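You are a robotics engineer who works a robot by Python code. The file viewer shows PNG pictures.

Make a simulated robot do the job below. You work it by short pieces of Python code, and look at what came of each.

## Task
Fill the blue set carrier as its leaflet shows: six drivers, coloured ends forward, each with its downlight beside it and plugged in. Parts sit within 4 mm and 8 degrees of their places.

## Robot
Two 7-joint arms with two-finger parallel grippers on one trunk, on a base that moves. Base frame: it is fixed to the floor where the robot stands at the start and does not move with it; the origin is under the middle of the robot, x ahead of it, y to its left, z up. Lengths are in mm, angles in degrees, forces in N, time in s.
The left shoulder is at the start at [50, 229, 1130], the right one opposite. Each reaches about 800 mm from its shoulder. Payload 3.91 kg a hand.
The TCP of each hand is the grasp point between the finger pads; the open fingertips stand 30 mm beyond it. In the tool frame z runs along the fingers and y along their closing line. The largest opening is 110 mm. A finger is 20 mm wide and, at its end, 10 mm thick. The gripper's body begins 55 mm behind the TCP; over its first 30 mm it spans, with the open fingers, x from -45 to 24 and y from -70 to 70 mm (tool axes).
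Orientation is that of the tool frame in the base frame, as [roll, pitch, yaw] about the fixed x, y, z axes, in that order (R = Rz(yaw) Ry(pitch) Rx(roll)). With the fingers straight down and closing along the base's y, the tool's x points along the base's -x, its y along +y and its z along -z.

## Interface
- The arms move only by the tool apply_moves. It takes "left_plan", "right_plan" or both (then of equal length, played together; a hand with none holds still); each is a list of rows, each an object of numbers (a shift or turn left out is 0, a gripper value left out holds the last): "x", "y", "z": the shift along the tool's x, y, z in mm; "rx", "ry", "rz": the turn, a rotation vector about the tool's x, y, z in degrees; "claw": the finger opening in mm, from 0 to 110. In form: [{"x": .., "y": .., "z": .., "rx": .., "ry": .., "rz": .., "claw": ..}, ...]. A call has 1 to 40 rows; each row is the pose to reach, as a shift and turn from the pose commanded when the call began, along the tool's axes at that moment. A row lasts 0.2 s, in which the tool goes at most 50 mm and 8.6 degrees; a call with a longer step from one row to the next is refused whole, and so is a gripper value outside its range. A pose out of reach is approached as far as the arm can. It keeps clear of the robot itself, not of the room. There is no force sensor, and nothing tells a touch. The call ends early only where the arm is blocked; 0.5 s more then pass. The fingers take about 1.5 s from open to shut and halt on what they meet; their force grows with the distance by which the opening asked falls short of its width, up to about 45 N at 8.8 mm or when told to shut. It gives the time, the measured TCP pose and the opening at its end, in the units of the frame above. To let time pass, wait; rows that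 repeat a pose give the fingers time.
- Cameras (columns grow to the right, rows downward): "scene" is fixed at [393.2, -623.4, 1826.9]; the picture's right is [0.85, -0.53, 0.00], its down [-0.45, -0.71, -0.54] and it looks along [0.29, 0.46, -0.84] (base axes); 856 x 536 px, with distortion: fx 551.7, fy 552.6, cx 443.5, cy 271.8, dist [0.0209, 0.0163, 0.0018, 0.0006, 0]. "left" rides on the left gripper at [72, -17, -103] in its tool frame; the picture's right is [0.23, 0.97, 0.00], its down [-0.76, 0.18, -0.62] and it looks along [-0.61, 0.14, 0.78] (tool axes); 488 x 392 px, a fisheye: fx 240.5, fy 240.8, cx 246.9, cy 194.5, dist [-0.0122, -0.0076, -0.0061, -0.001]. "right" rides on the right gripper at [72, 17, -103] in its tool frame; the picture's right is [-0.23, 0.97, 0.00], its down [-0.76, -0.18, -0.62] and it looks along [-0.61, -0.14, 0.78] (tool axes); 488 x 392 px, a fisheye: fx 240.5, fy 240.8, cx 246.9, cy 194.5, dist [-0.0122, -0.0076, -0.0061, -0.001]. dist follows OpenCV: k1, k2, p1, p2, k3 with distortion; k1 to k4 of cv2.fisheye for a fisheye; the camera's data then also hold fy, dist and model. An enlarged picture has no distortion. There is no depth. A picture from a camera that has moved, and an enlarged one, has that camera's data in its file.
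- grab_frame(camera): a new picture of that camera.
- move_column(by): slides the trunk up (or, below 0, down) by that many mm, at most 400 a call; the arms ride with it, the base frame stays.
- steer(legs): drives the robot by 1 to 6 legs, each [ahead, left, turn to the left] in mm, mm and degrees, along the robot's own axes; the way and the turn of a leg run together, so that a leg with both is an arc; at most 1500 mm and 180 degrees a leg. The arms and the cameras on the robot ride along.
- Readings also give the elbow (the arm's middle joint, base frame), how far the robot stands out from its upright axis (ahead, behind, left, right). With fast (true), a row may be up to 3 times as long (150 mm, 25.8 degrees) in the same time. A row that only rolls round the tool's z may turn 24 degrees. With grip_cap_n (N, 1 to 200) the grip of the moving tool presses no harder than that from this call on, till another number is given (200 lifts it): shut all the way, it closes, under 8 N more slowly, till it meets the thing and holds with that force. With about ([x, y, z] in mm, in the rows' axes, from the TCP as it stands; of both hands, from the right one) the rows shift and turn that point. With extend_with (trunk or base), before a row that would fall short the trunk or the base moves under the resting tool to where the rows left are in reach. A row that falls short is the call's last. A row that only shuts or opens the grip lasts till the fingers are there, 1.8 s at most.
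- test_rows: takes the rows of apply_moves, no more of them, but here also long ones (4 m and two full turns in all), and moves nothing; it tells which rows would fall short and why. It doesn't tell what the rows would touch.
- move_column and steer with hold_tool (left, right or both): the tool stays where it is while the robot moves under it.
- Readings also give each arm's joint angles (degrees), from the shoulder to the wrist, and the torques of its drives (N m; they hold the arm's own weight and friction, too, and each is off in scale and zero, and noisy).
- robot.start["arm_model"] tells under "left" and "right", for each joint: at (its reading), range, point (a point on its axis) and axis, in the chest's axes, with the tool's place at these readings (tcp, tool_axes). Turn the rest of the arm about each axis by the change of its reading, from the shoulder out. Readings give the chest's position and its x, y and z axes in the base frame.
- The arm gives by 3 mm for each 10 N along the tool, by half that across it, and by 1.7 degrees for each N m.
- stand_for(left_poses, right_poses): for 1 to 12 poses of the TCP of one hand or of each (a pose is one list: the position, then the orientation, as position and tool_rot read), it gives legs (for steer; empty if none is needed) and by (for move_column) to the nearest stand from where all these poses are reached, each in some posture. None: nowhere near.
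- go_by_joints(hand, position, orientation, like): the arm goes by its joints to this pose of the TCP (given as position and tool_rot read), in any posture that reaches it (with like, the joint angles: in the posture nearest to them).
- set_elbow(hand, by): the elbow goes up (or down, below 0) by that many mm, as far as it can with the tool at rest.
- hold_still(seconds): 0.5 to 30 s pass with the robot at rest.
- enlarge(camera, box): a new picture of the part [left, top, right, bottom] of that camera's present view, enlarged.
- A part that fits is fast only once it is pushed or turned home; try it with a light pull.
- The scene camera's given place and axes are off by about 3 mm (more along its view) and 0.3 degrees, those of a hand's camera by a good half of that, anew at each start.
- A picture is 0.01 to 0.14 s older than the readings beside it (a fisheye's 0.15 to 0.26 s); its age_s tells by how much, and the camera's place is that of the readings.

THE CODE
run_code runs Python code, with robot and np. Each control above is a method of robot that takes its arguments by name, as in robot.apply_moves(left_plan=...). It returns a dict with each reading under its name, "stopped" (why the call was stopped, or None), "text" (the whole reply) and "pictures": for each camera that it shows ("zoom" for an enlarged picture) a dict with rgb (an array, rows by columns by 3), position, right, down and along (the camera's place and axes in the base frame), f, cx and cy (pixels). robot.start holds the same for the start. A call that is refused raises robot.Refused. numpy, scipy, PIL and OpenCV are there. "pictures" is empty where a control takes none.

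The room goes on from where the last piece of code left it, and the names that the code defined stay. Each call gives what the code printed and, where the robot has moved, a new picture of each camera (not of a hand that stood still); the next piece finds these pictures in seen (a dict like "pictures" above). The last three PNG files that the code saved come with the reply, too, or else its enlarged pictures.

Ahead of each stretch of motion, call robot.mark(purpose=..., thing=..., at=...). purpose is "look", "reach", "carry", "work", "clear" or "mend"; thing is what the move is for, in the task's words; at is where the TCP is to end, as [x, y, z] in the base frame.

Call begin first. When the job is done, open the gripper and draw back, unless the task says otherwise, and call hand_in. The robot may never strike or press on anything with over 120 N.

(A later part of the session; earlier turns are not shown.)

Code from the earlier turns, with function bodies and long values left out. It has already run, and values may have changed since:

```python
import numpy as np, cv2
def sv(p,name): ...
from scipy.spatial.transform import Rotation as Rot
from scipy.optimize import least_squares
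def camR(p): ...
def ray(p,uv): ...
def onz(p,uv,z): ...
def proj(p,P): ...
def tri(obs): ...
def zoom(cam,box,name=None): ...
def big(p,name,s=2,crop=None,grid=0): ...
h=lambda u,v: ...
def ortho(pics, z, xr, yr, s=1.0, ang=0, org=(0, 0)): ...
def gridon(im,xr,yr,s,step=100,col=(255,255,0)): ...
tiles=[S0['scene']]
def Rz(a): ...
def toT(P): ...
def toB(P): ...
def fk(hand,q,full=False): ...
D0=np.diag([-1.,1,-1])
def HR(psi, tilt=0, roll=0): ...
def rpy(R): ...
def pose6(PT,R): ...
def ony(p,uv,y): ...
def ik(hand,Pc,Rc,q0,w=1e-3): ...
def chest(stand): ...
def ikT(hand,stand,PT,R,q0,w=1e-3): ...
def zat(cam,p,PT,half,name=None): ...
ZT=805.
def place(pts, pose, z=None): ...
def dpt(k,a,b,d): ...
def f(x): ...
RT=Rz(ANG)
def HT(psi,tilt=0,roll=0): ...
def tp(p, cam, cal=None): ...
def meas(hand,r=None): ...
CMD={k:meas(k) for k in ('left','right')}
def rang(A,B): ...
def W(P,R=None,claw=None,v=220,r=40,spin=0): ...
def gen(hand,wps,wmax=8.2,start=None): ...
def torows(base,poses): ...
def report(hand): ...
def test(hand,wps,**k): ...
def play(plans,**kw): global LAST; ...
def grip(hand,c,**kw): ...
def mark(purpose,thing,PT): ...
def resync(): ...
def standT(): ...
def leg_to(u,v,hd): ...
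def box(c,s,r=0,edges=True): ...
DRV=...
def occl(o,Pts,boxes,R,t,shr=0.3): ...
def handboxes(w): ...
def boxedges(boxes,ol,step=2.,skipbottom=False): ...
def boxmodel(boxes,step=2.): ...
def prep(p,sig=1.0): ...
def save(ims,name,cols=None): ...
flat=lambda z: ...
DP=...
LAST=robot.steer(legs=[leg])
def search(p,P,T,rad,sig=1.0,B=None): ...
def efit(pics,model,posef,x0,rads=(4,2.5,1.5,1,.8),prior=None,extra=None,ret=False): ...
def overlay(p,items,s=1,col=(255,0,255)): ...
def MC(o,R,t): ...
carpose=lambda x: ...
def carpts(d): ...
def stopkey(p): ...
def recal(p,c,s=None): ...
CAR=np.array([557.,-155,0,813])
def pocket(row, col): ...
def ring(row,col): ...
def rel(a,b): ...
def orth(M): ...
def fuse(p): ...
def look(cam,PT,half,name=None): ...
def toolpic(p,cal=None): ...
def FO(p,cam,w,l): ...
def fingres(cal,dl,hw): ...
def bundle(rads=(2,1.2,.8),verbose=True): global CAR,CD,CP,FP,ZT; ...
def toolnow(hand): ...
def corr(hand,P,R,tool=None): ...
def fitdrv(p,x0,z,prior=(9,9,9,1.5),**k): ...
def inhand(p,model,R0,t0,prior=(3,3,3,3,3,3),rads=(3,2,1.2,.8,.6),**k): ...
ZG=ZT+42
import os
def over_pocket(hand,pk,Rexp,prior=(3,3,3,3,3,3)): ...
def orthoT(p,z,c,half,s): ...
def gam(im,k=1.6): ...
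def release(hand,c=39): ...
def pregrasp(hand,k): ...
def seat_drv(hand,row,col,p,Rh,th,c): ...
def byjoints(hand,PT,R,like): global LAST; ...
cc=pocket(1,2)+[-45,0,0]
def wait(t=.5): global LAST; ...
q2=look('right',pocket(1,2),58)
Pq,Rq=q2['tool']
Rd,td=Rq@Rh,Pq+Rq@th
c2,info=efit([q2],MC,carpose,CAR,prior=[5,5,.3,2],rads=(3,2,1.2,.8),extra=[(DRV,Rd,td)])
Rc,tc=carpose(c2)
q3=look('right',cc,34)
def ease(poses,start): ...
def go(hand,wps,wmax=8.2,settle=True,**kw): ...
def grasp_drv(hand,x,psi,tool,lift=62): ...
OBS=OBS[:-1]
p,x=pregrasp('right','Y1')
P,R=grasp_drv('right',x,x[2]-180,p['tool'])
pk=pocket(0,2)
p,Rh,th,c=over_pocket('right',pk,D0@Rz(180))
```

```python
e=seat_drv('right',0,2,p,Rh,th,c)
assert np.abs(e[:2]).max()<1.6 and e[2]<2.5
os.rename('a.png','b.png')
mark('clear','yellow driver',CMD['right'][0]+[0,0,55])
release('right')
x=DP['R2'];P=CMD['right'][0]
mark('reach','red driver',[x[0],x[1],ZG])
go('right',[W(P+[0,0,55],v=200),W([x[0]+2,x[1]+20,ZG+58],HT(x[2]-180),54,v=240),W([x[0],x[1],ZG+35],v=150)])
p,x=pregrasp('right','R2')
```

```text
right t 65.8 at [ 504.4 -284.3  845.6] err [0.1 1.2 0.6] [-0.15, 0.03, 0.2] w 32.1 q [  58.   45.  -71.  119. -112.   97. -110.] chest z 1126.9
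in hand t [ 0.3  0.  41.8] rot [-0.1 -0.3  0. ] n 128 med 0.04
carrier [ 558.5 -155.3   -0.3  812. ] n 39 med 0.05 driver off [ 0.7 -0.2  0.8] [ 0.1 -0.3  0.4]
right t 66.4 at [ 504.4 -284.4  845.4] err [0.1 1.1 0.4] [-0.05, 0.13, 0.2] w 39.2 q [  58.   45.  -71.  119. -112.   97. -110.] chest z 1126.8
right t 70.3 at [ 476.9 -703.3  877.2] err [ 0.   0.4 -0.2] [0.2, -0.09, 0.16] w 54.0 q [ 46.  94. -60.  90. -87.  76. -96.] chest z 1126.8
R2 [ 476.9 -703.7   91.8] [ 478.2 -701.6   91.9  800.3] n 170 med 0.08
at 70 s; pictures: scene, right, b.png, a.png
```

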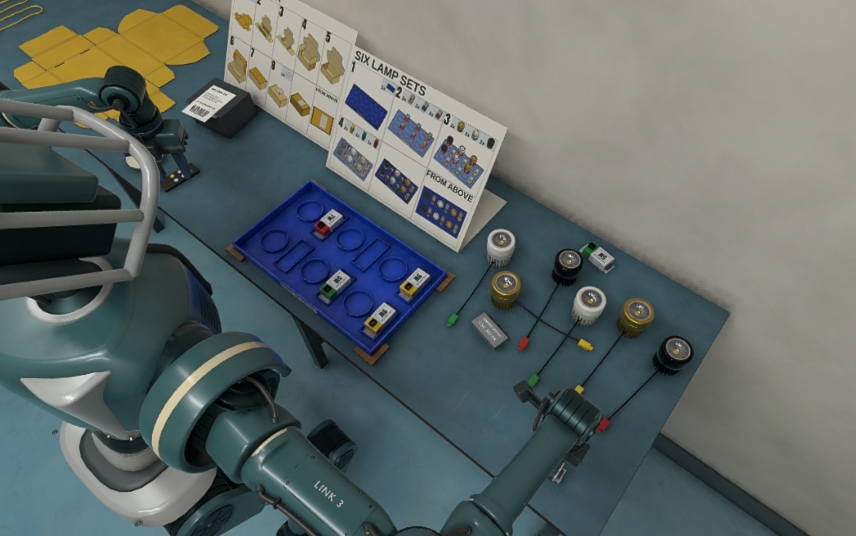

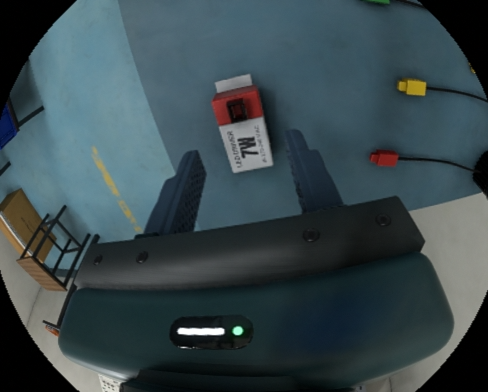

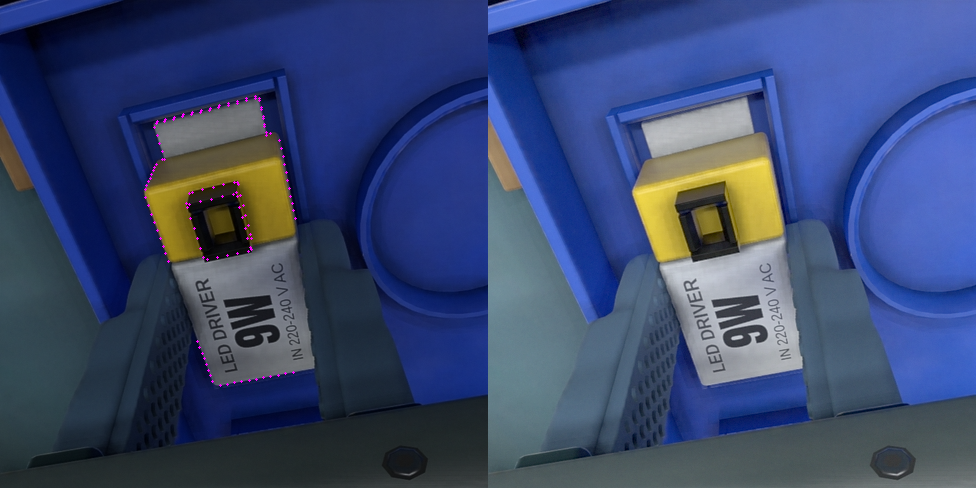

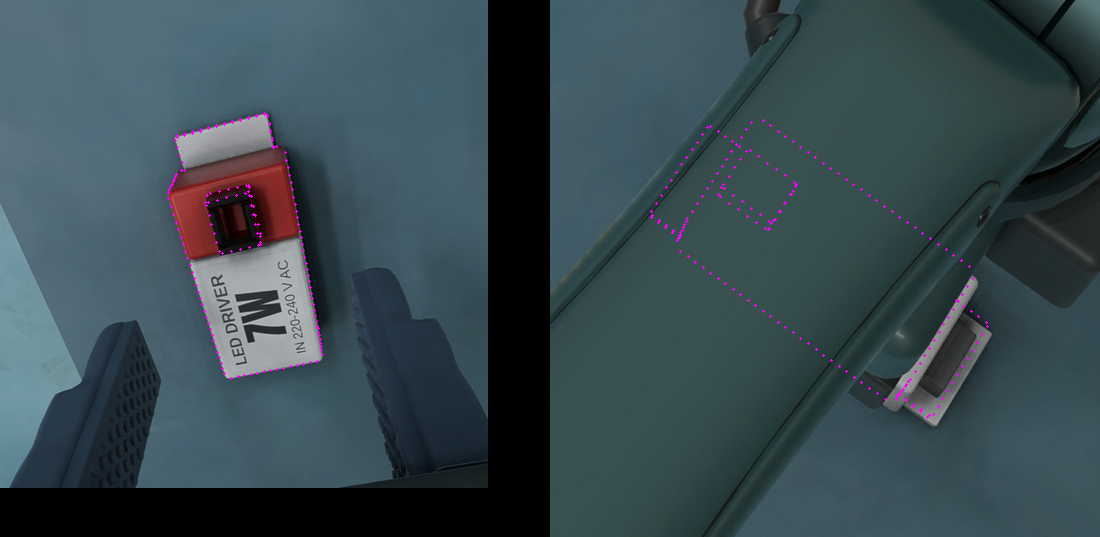

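```python
OBS.append(('R2',p))
pl_a=look('right',[606,-751,805],26);pl_b=look('right',[630,-680,805],26)
save([pl_a['rgb'],pl_b['rgb']],'b.png')
P,R=grasp_drv('right',x,x[2]-180,p['tool'])
pk=pocket(0,0)
mark('carry','red driver',[pk[0],pk[1],ZG+3])
go('right',[W(P+[0,5,62],R,v=200),W([pk[0],pk[1]-20,ZG+62],HT(0),v=240),W([pk[0],pk[1],ZG+22],HT(0),v=150)])
p,Rh,th,c=over_pocket('right',pk,D0@Rz(180))
```

```text
right t 71.4 at [ 478.  -702.   841.1] err [ 0.4 -0.  -0.7] [0.1, 0.33, 0.4] w 48.5 q [ 44.  92. -63.  88. -88.  71. -95.] chest z 1126.8
right t 72.7 at [ 477.8 -701.6  841.1] err [ 0.3  0.3 -0.7] [-0.29, 0.12, 0.0] w 32.2 q [ 44.  92. -63.  89. -88.  71. -94.] chest z 1126.8
right t 76.8 at [504.9 -25.8 865.6] err [ 1.2 -0.2  1.2] [0.0, 0.2, -0.1] w 31.7 q [  73.   -2.  -85.   88. -108.   94.  -91.] chest z 1128.8
in hand t [-0.   0.2 41.5] rot [-0.4  0.6  0. ] n 133 med 0.05
carrier [ 558.4 -154.8   -0.2  811.4] n 72 med 0.04
at 77 s; pictures: scene, right, b.png, a.png
```

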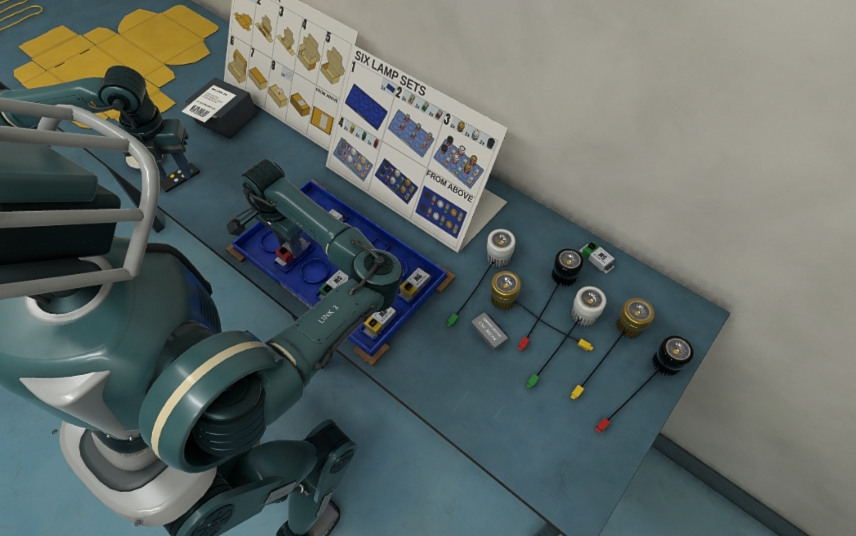

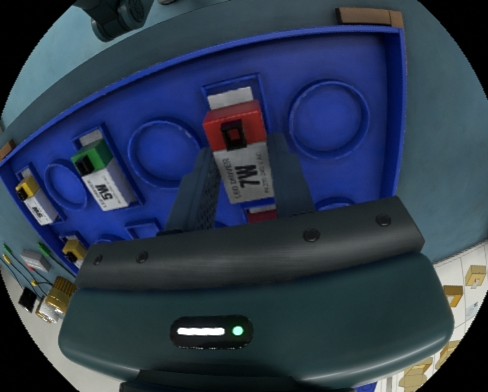

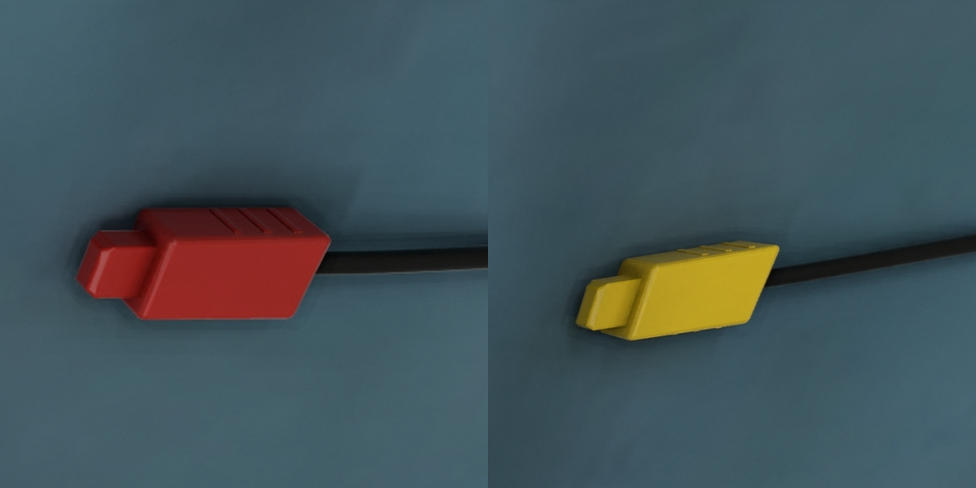

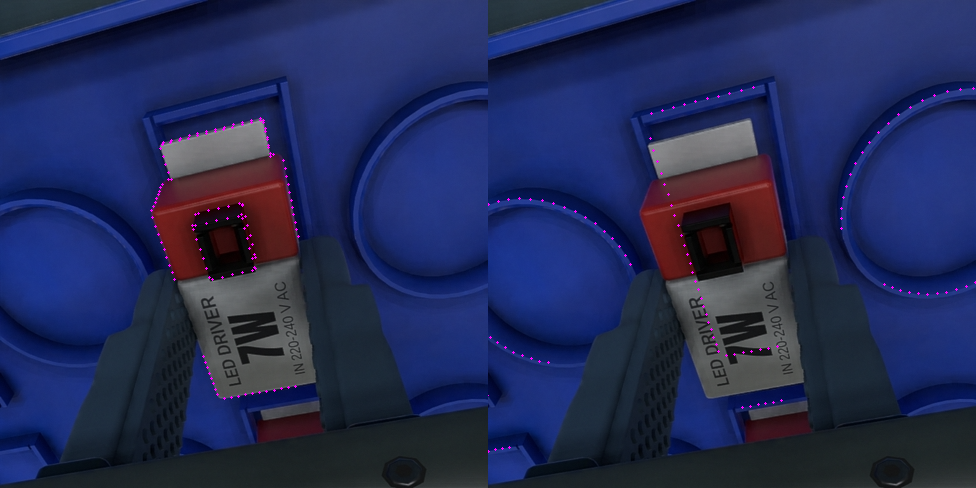

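```python
e=seat_drv('right',0,0,p,Rh,th,c)
LP={'W1':(790,-378),'Au1':(708,-447),'B1':(840,-520),'W2':(786,-603),'Au2':(820,-691),'B2':(792,-785)}
ZL={k:look('scene',[*v,835],62) for k,v in LP.items()}
save([ZL[k]['rgb'][:,170:700] for k in LP],'b.png',3)
```

```text
right t 78.2 at [504.5 -24.  845.7] err [1.5 0.4 2.1] [-0.18, 0.12, 0.06] w 31.7 q [  71.   -2.  -87.   87. -110.   93.  -91.] chest z 1128.9
in hand t [-0.6  0.  42.1] rot [-0.1 -0.3  0. ] n 133 med 0.08
carrier [ 559.  -155.    -0.1  811.9] n 55 med 0.03 driver off [0.7 0.6 0.1] [-0.  -0.4 -0.1]
at 78 s; pictures: scene, right, a.png, b.png
```

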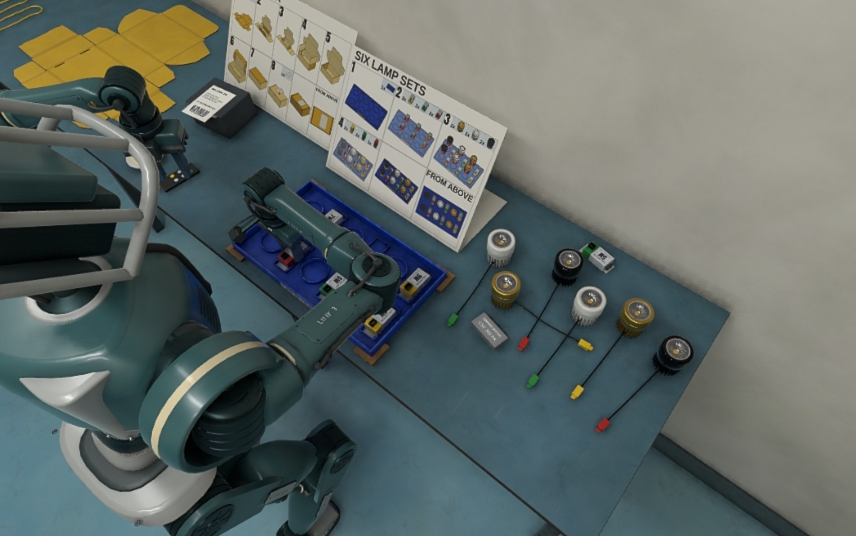

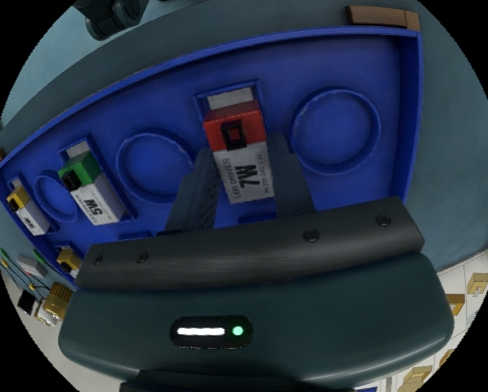

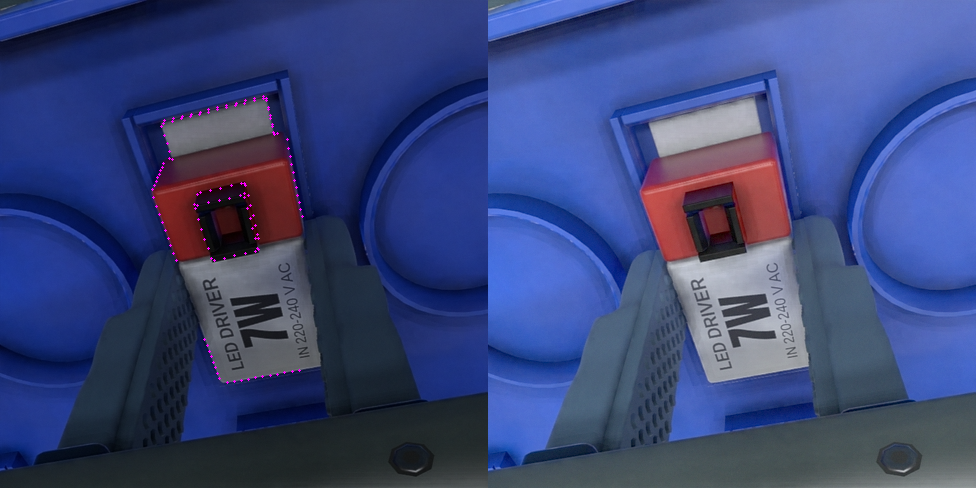

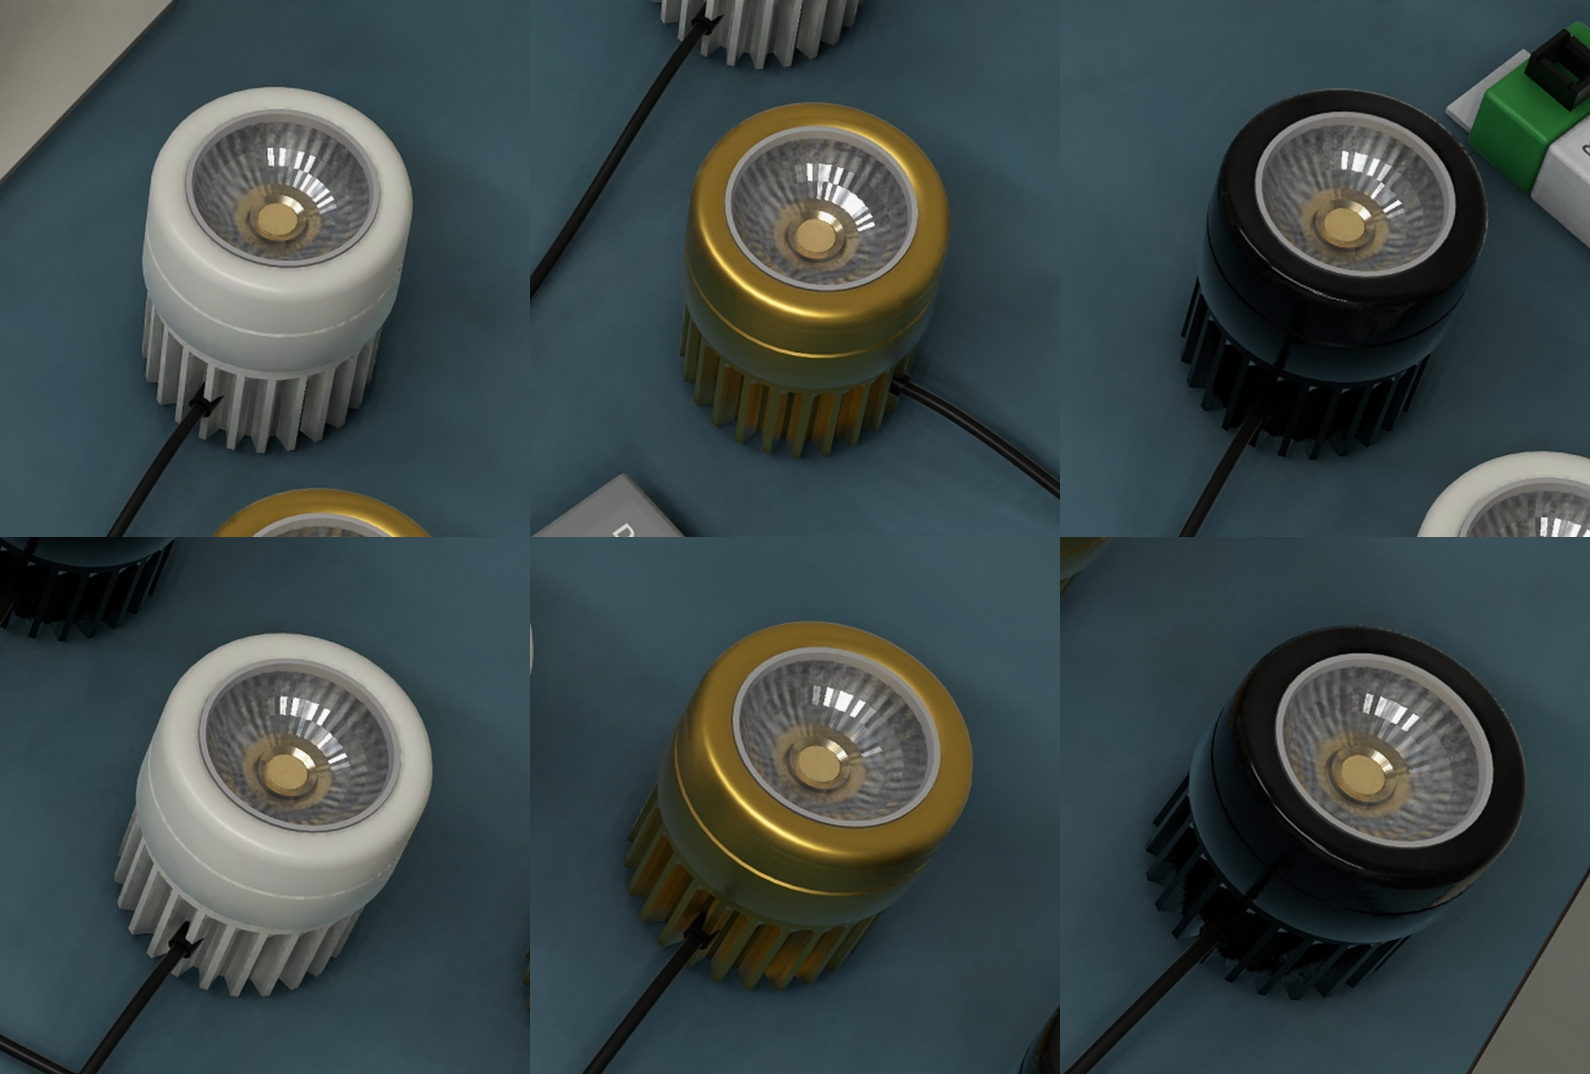

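```python
def tile(k,uv):
    i=list(LP).index(k);return (uv[0]-530*(i%3)+170,uv[1]-537*(i//3))
base={'W1':[(262,452),(232,449),(290,450),(206,440),(317,442),(162,402),(148,381),(342,428)],'W2':[(235,995),(266,996),(207,988),(297,987),(178,972),(133,932),(119,906)],'Au1':[(799,456),(828,455),(768,452),(853,445),(740,441),(716,425),(698,403)]}
lens={'W1':[(186,186),(381,190),(283,109),(285,268)],'W2':[(199,735),(401,757),(293,659),(308,832)],'Au1':[(725,203),(918,212),(818,126),(822,291)]}
ks=list(base)
def f(x):
    r=[]
    for i,k in enumerate(ks):
        c=x[3+2*i:5+2*i]
        r+=[np.linalg.norm(onz(ZL[k],tile(k,uv),ZT)[:2]-c)-x[0] for uv in base[k]]
        r+=[np.linalg.norm(onz(ZL[k],tile(k,uv),ZT+x[2])[:2]-c)-x[1] for uv in lens[k]]
    return np.array(r)
s=least_squares(f,np.r_[27,21,65,np.concatenate([LP[k] for k in ks])]);print(s.x,s.fun.std())
for k,uvs in [('W1',[(143,255),(412,205)]),('Au1',[(686,240),(949,215)]),('W2',[(137,800),(432,770)])]:
    i=ks.index(k);c=np.r_[s.x[3+2*i:5+2*i],0];o=ZL[k]['position']
    for uv in uvs:
        d=ray(ZL[k],tile(k,uv))[0];n=np.cross(d,[0,0,1]);n/=np.linalg.norm(n);print(k,'R',abs((c-o)@n))
# gland height and body's lower edge
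def oncyl(p,uv,c,R):
    d=ray(p,uv)[0];o=p['position'];a=d[:2]@d[:2];b=d[:2]@(o[:2]-c);cc=(o[:2]-c)@(o[:2]-c)-R*R;t=(-b-np.sqrt(b*b-a*cc))/a;P=o+d*t
    return P[2]-ZT,np.degrees(np.arctan2(P[1]-c[1],P[0]-c[0]))
print('gland',oncyl(ZL['W1'],tile('W1',(200,409)),s.x[3:5],28.5),oncyl(ZL['W2'],tile('W2',(178,948)),s.x[5:7],28.5))
print('body low',oncyl(ZL['W1'],tile('W1',(270,379)),s.x[3:5],28),'seam',oncyl(ZL['W1'],tile('W1',(270,335)),s.x[3:5],28))
```

```text
[  27.3   21.9   66.7  791.4 -381.9  785.6 -605.8  708.8 -452.1] 0.21481144886818496
W1 R 29.750079710501332
W1 R 28.833397366563084
Au1 R 29.292141889834394
Au1 R 28.079278058453635
W2 R 27.78369192001964
W2 R 27.185752710217127
gland (np.float64(12.548003366112198), np.float64(-175.361062586789)) (np.float64(12.355227537501719), np.float64(178.24658772879124))
body low (np.float64(31.432312872159173), np.float64(-144.6286158320297)) seam (np.float64(48.96946808240807), np.float64(-147.70152955378586))
at 78 s; pictures: none, as the robot has not moved
```

```python
LP.update({k:s.x[3+2*i:5+2*i].copy() for i,k in enumerate(ks)})
LH=66.7;LR=28.5
def MLAMP(o,R,t):
    ol=(o-t)@R;P=[];T=[]
    for a in np.radians(np.arange(0,360,5)):
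        g=np.array([np.cos(a),np.sin(a),0]);e=np.cross([0,0,1],g)
        P.append(g*21.9+[0,0,LH]);T.append(e)
        # rounded top edge: silhouette on the far side
        rr=5.;c0=g*(LR-rr)+[0,0,LH-rr];n=np.cross(e,c0-ol);n/=np.linalg.norm(n)
        if n[2]<0:n=-n
        if n@g>0.05: P.append(c0+n*rr);T.append(e)
    return np.array(P),np.array(T)
ims=[]
for k,g0 in [('W1',LP['W1']),('Au1',LP['Au1']),('B1',(841,-523)),('W2',LP['W2']),('Au2',(820,-693)),('B2',(793,-786))]:
    pf=lambda x:(np.eye(3),np.array([x[0],x[1],ZT]))
    xx,info=efit([ZL[k]],MLAMP,pf,g0,rads=(5,3,2,1.2,.8));LP[k]=xx;print(k,xx,info);ims.append(overlay(ZL[k],[(MLAMP,*pf(xx))])[60:480:1,230:670])
save(ims,'a.png',3)
Pr=toolpic(p);print('rail',[onz(toolpic(fuse(dict(tp(seen['right'],'right'),tool=meas('right'),w=32))),uv,-55) for uv in [(92,241),(399,197)]])
qn=np.array([65,35,-72,95,-105,95,-100.])
for stB in [(230,-260,22,1128),(215,-270,25,1128),(205,-280,28,1128)]:
    print(stB)
    for nm,P_,R_ in [('G2',[924,-554,ZG],HT(-102)),('G2up',[924,-554,ZG+90],HT(-102)),('b2',pocket(1,1)+[0,0,34],HT(0)),('B2',[793,-786,890],HT(-90)),('rb1',ring(1,0)+[0,0,80],HT(-90)),('rf3',ring(0,2)+[0,0,80],HT(-90))]:
        q,e=ikT('right',stB,P_,RT@R_,qn,w=.003);print('  ',nm,q.round(0),round(e,1))
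```

```text
W1 [ 792.6 -382.4] n 86 med 0.31
Au1 [ 709.1 -451.8] n 89 med 0.17
B1 [ 839.4 -522. ] n 82 med 0.04
W2 [ 787.  -606.2] n 85 med 0.29
Au2 [ 820.2 -692.3] n 73 med 0.13
B2 [ 792. -788.] n 86 med 0.07
rail [array([ 24.5, -54.2, -55. ]), array([ 21.7,  56.6, -55. ])]
(230, -260, 22, 1128)
   G2 [  68.   52.  -66.   45. -104.   86.  -66.] 0.0
   G2up [  76.   55.  -63.   49. -106.   97.  -64.] 0.0
   b2 [  63.   23.  -77.  106. -113.   98.  -80.] 0.0
   B2 [ 63.  89. -73.  61. -86.  82. -97.] 0.0
   rb1 [  76.  -13.  -78.   57. -110.   95.    0.] 0.0
   rf3 [  55.   25.  -70.  134. -111.  113.   30.] 0.0
(215, -270, 25, 1128)
   G2 [  68.   54.  -64.   42. -105.   86.  -67.] 0.0
   G2up [  77.   56.  -63.   47. -106.   97.  -65.] 0.0
   b2 [  64.   26.  -77.  104. -112.   97.  -81.] 0.0
   B2 [ 64.  91. -75.  60. -84.  81. -97.] 0.0
   rb1 [  76.  -11.  -76.   55. -111.   96.   -1.] 0.0
   rf3 [  54.   28.  -67.  133. -111.  113.   29.] 0.0
(205, -280, 28, 1128)
   G2 [  67.   56.  -63.   42. -104.   85.  -66.] 0.0
   G2up [  76.   59.  -62.   47. -106.   96.  -65.] 0.0
   b2 [  63.   28.  -75.  104. -112.   97.  -81.] 0.0
   B2 [ 65.  94. -78.  60. -82.  79. -96.] 0.0
   rb1 [  76.   -9.  -74.   54. -112.   96.   -2.] 0.0
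   rf3 [  53.   30.  -65.  132. -112.  114.   29.] 0.0
at 78 s; pictures: a.png
```

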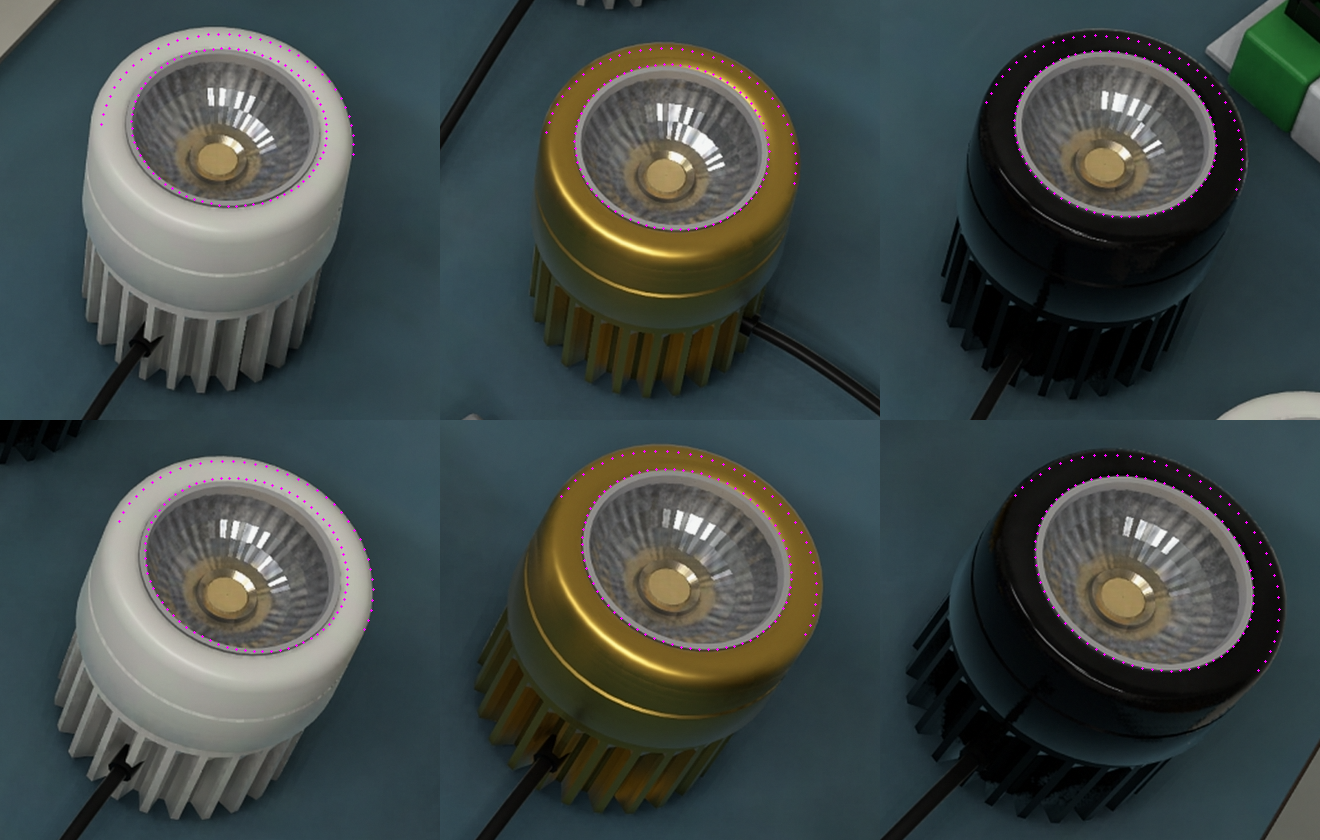

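```python
mark('clear','red driver',[540,-110,980])
release('right')
P=CMD['right'][0]
go('right',[W(P+[0,0,55],v=200),W([560,-170,985],HT(-45),50,v=240)],settle=False)
x=DP['G2']
mark('reach','green driver',[x[0],x[1],ZG])
def stepto(u,v,hd,**k):
    global LAST
    LAST=robot.steer(legs=[leg_to(u,v,hd)],**k);resync();print(standT(),LAST['stopped'],meas('left')[0],meas('right')[0])
stepto(220,-265,23)
wp=[W([x[0]-25,x[1]+15,ZG+95],HT(x[2]-180),50,v=240),W([x[0]-3,x[1],ZG+68],v=120)]
test('right',wp+[W([x[0],x[1],ZG])])
```

```text
right t 78.8 at [502.3 -23.9 842.6] err [-0.7  0.5 -1. ] [-0.18, 0.22, 0.06] w 39.0 q [  71.   -2.  -88.   87. -110.   92.  -91.] chest z 1128.7
right t 81.3 at [ 559.8 -169.8  986.9] err [-0.2  0.2  1.9] [-0.0, -0.14, -0.1] w 50.4 q [ 90.  23. -80. 100. -89.  99. -57.] chest z 1126.2
[ 217.7 -261.6   23.3 1125.3] None [370.8 167.5 990.8] [ 629.9 -135.7  986.5]
15 rows: every row is in reach
at 83 s; pictures: scene, right, left
```

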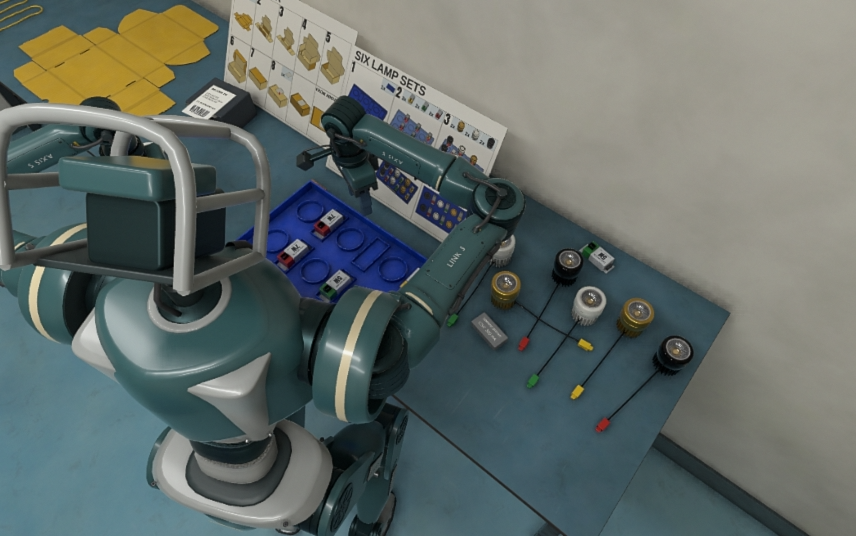

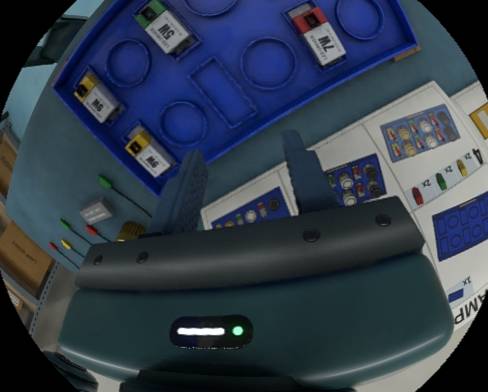

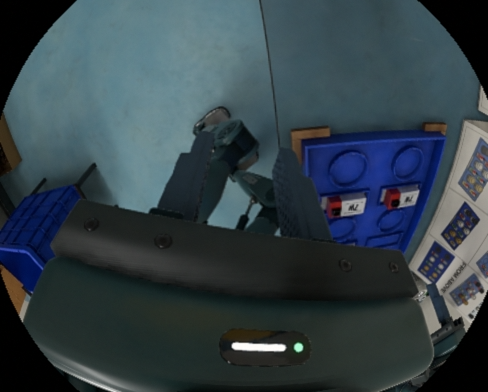

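```python
go('right',wp)
p,x=pregrasp('right','G2')
```

```text
right t 86.5 at [ 920.6 -555.3  908.8] err [-0.3 -1.  -1.6] [-0.22, -0.06, 0.13] w 50.4 q [ 81.  56. -78.  47. -97.  90. -64.] chest z 1127.0
G2 [ 923.9 -554.2   78.2] [ 926.1 -552.9   78.2  799.9] n 175 med 0.06
at 87 s; pictures: scene, right, a.png
```

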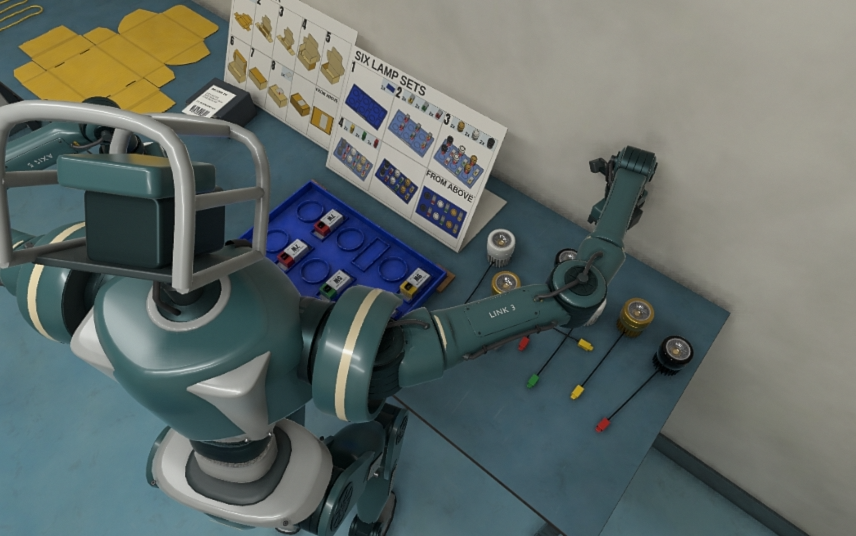

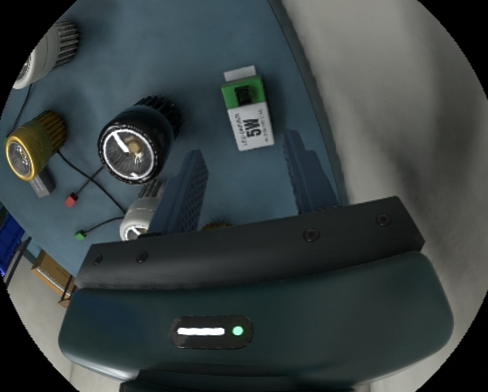

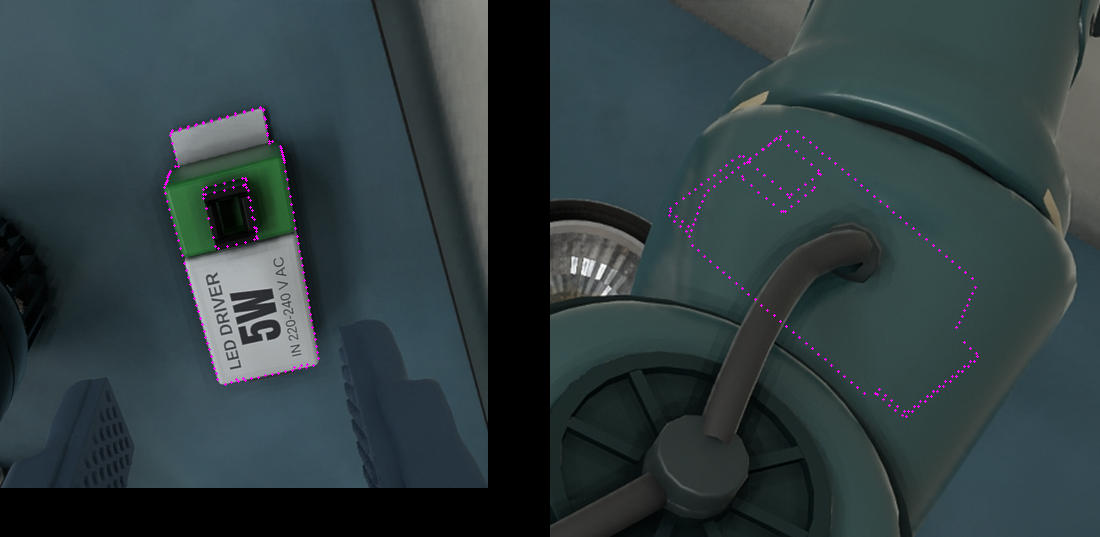

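```python
wl_=onz(p,(420,40),80);print('wall',wl_,'table edge',onz(p,(400,100),ZT),p['position'])
assert wl_[0]>995
OBS.append(('G2',p))
lampviews=[('B1',look('right',[*LP['B1'],840],55)),('Au1',look('right',[*LP['Au1'],840],55))]
P,R=grasp_drv('right',x,x[2]-180,p['tool'])
pk=pocket(1,1)
mark('carry','green driver',[pk[0],pk[1],ZG+3])
go('right',[W(P+[-3,0,105],R,v=200),W([720,-350,ZG+115],HT(-45),v=240),W([pk[0]+8,pk[1]-15,ZG+70],HT(0),v=240),W([pk[0],pk[1],ZG+22],HT(0),v=150)])
p,Rh,th,c=over_pocket('right',pk,D0@Rz(180))
```

```text
wall [1116.5 -632.3   80. ] table edge [ 982.7 -531.2  800.4] [ 954.1 -486.8 1014.8]
right t 88.2 at [ 924.4 -553.7  842.2] err [-2.2 -0.8 -0.4] [-0.09, -0.12, -0.09] w 48.0 q [ 74.  52. -78.  39. -96.  82. -68.] chest z 1127.0
right t 89.6 at [ 924.4 -553.7  842.4] err [-2.2 -0.8 -0.2] [-0.09, -0.12, -0.09] w 32.1 q [ 74.  52. -78.  39. -96.  82. -68.] chest z 1127.0
right t 93.9 at [ 613.7 -155.9  865.3] err [ 0.  -0.3  0.9] [0.0, -0.3, -0.0] w 32.1 q [  78.   26.  -89.  106. -102.   89.  -77.] chest z 1125.7
in hand t [ 0.1  0.2 41.4] rot [-0.3  0.1  0.1] n 133 med 0.06
carrier [ 558.7 -155.1   -0.2  811.8] n 65 med 0.04
at 94 s; pictures: scene, right, a.png
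```

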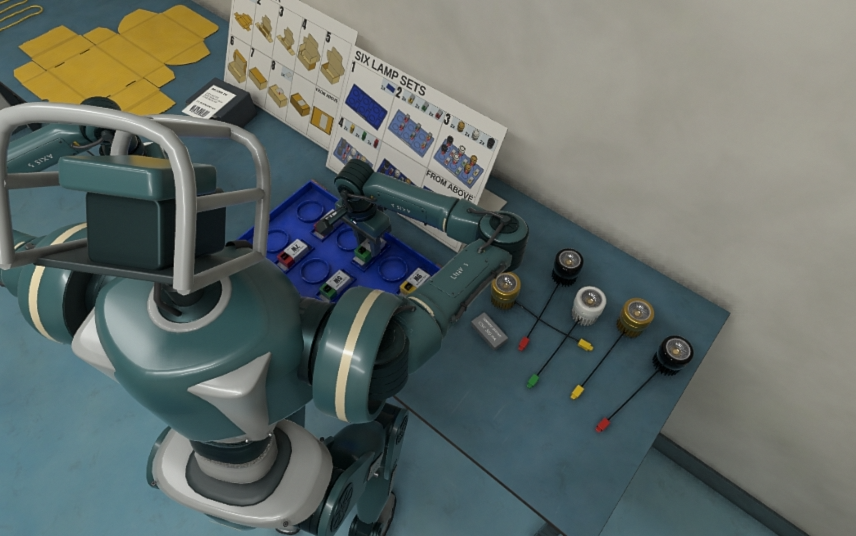

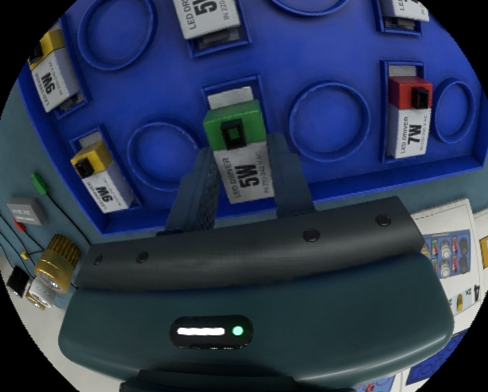

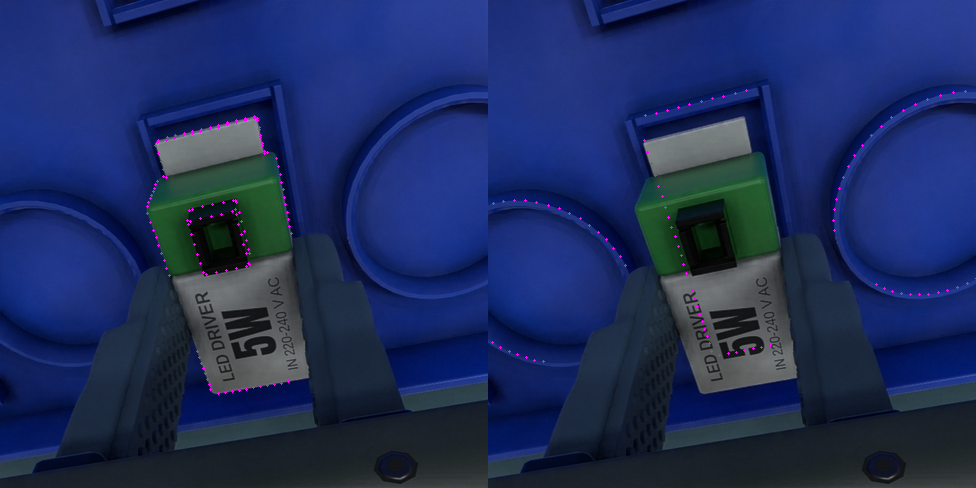

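```python
e=seat_drv('right',1,1,p,Rh,th,c)
save([overlay(q,[(MLAMP,np.eye(3),np.r_[LP[k],ZT])]) for k,q in lampviews],'b.png')
```

```text
right t 95.2 at [ 615.  -155.2  845.1] err [ 0.7 -0.4  0.1] [0.12, 0.12, 0.17] w 32.1 q [  76.   26.  -90.  104. -104.   87.  -78.] chest z 1125.8
in hand t [-0.3  0.1 42. ] rot [-0.  -0.3  0. ] n 132 med 0.05
carrier [ 559.  -155.3   -0.2  812.9] n 53 med 0.03 driver off [0.7 0.2 0.1] [ 0.2  0.  -0.1]
at 95 s; pictures: scene, right, a.png, b.png
```

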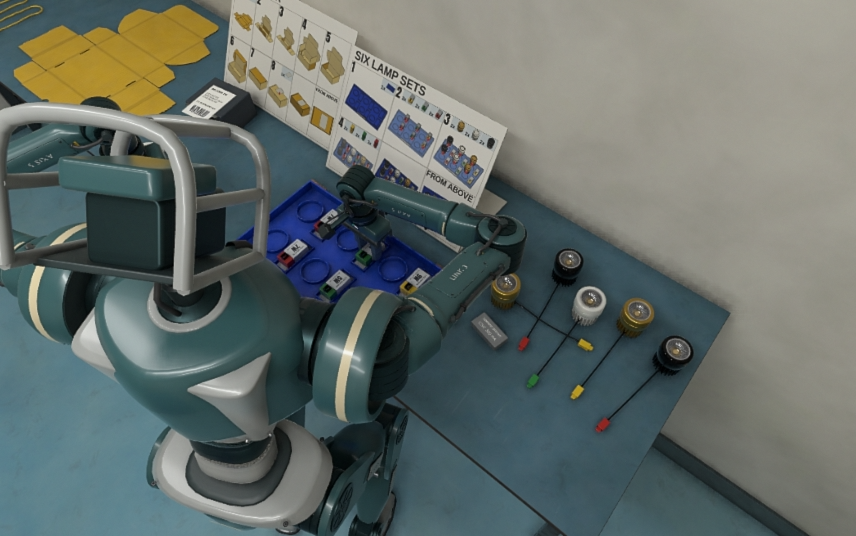

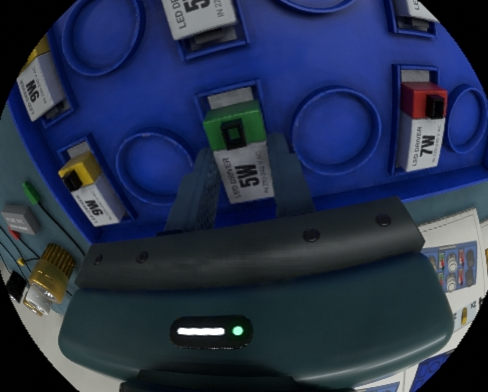

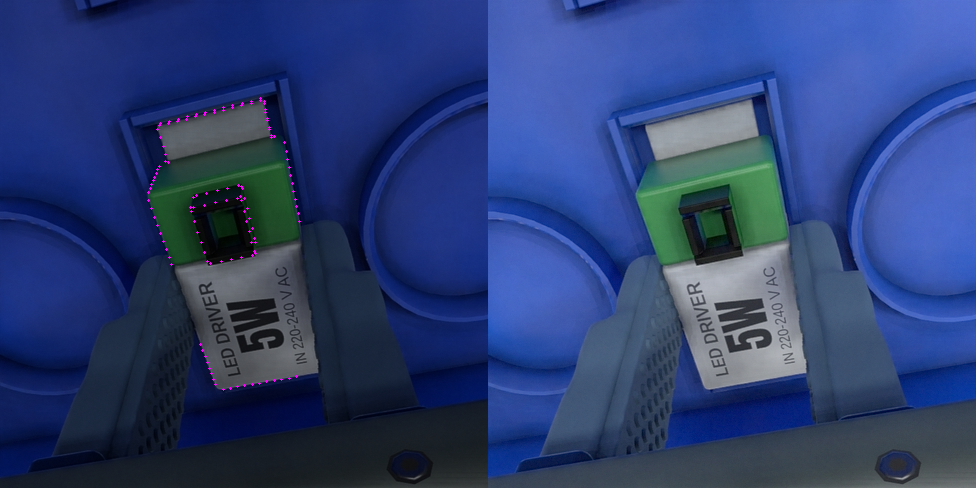

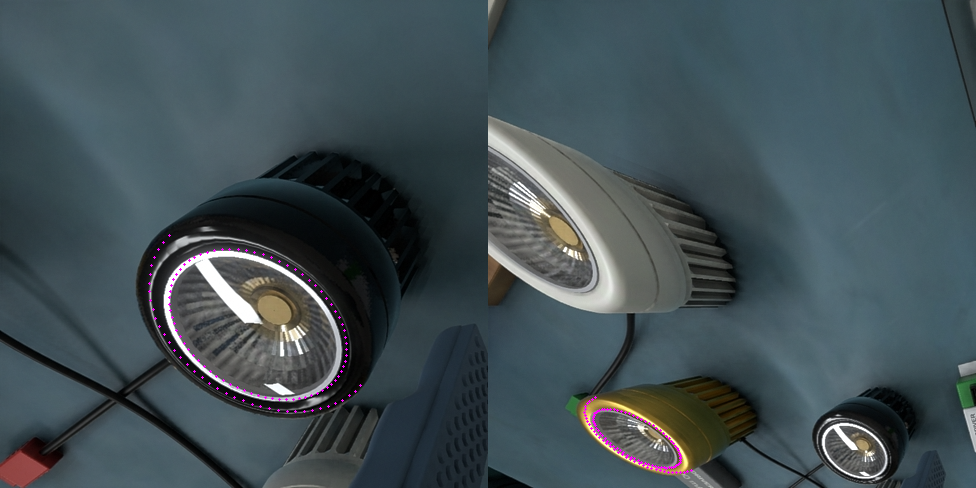

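```python
def pick_dark(p,P0,dirv,rng=8):
    ss=np.arange(-rng,rng+.01,.1);P=P0+ss[:,None]*dirv;uv=proj(p,P).astype(np.float32)
    g=cv2.remap(cv2.GaussianBlur(p['rgb'].astype(np.float32).mean(2),(0,0),1),uv[None,:,0],uv[None,:,1],cv2.INTER_LINEAR)[0]
    m=g<(g.min()+np.median(g))/2;return uv[m].mean(0)
sT=[tp(t,'scene') for t in tiles[1:]]
def best(pics,P):
    return max(pics,key=lambda p:min(*(proj(p,P)),*(np.array(p['rgb'].shape[1::-1])-proj(p,P))))
q=look('right',[690,-390,808],75)
for u in range(620,765,12):
    P0=np.array([u,-398+(u-615)*.095,807.]);s_=best(sT,P0)
    a=pick_dark(s_,P0,np.array([0,1.,0]));b=pick_dark(q,P0,np.array([0,0,1.]),9)
    X,r=tri([(s_,a),(q,b)]);print(X-[0,0,ZT],r)
pls=look('scene',[628,-681,805],24)
save([q['rgb'],pls['rgb']],'a.png')
```

```text
[ 620.5 -398.5    4.8] [0.25, 0.25]
[ 632.7 -397.5    4.1] [0.39, 0.39]
[ 645.1 -396.2    2.4] [0.78, 0.78]
[ 657.3 -395.2    1.7] [0.92, 0.92]
[ 669.4 -394.     1.6] [0.94, 0.94]
[ 681.5 -392.9    1.6] [0.95, 0.95]
[ 693.4 -391.7    2. ] [0.87, 0.87]
[ 704.9 -390.5    4.5] [0.25, 0.25]
[ 716.4 -388.8    5.6] [0.11, 0.11]
[ 728.7 -386.3    2.5] [1.41, 1.41]
[ 738.7 -385.9   11.3] [1.16, 1.16]
[ 750.4 -384.2   11.3] [0.98, 0.98]
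[ 762.6 -385.2   13.6] [2.44, 2.44]
at 95 s; pictures: a.png
```

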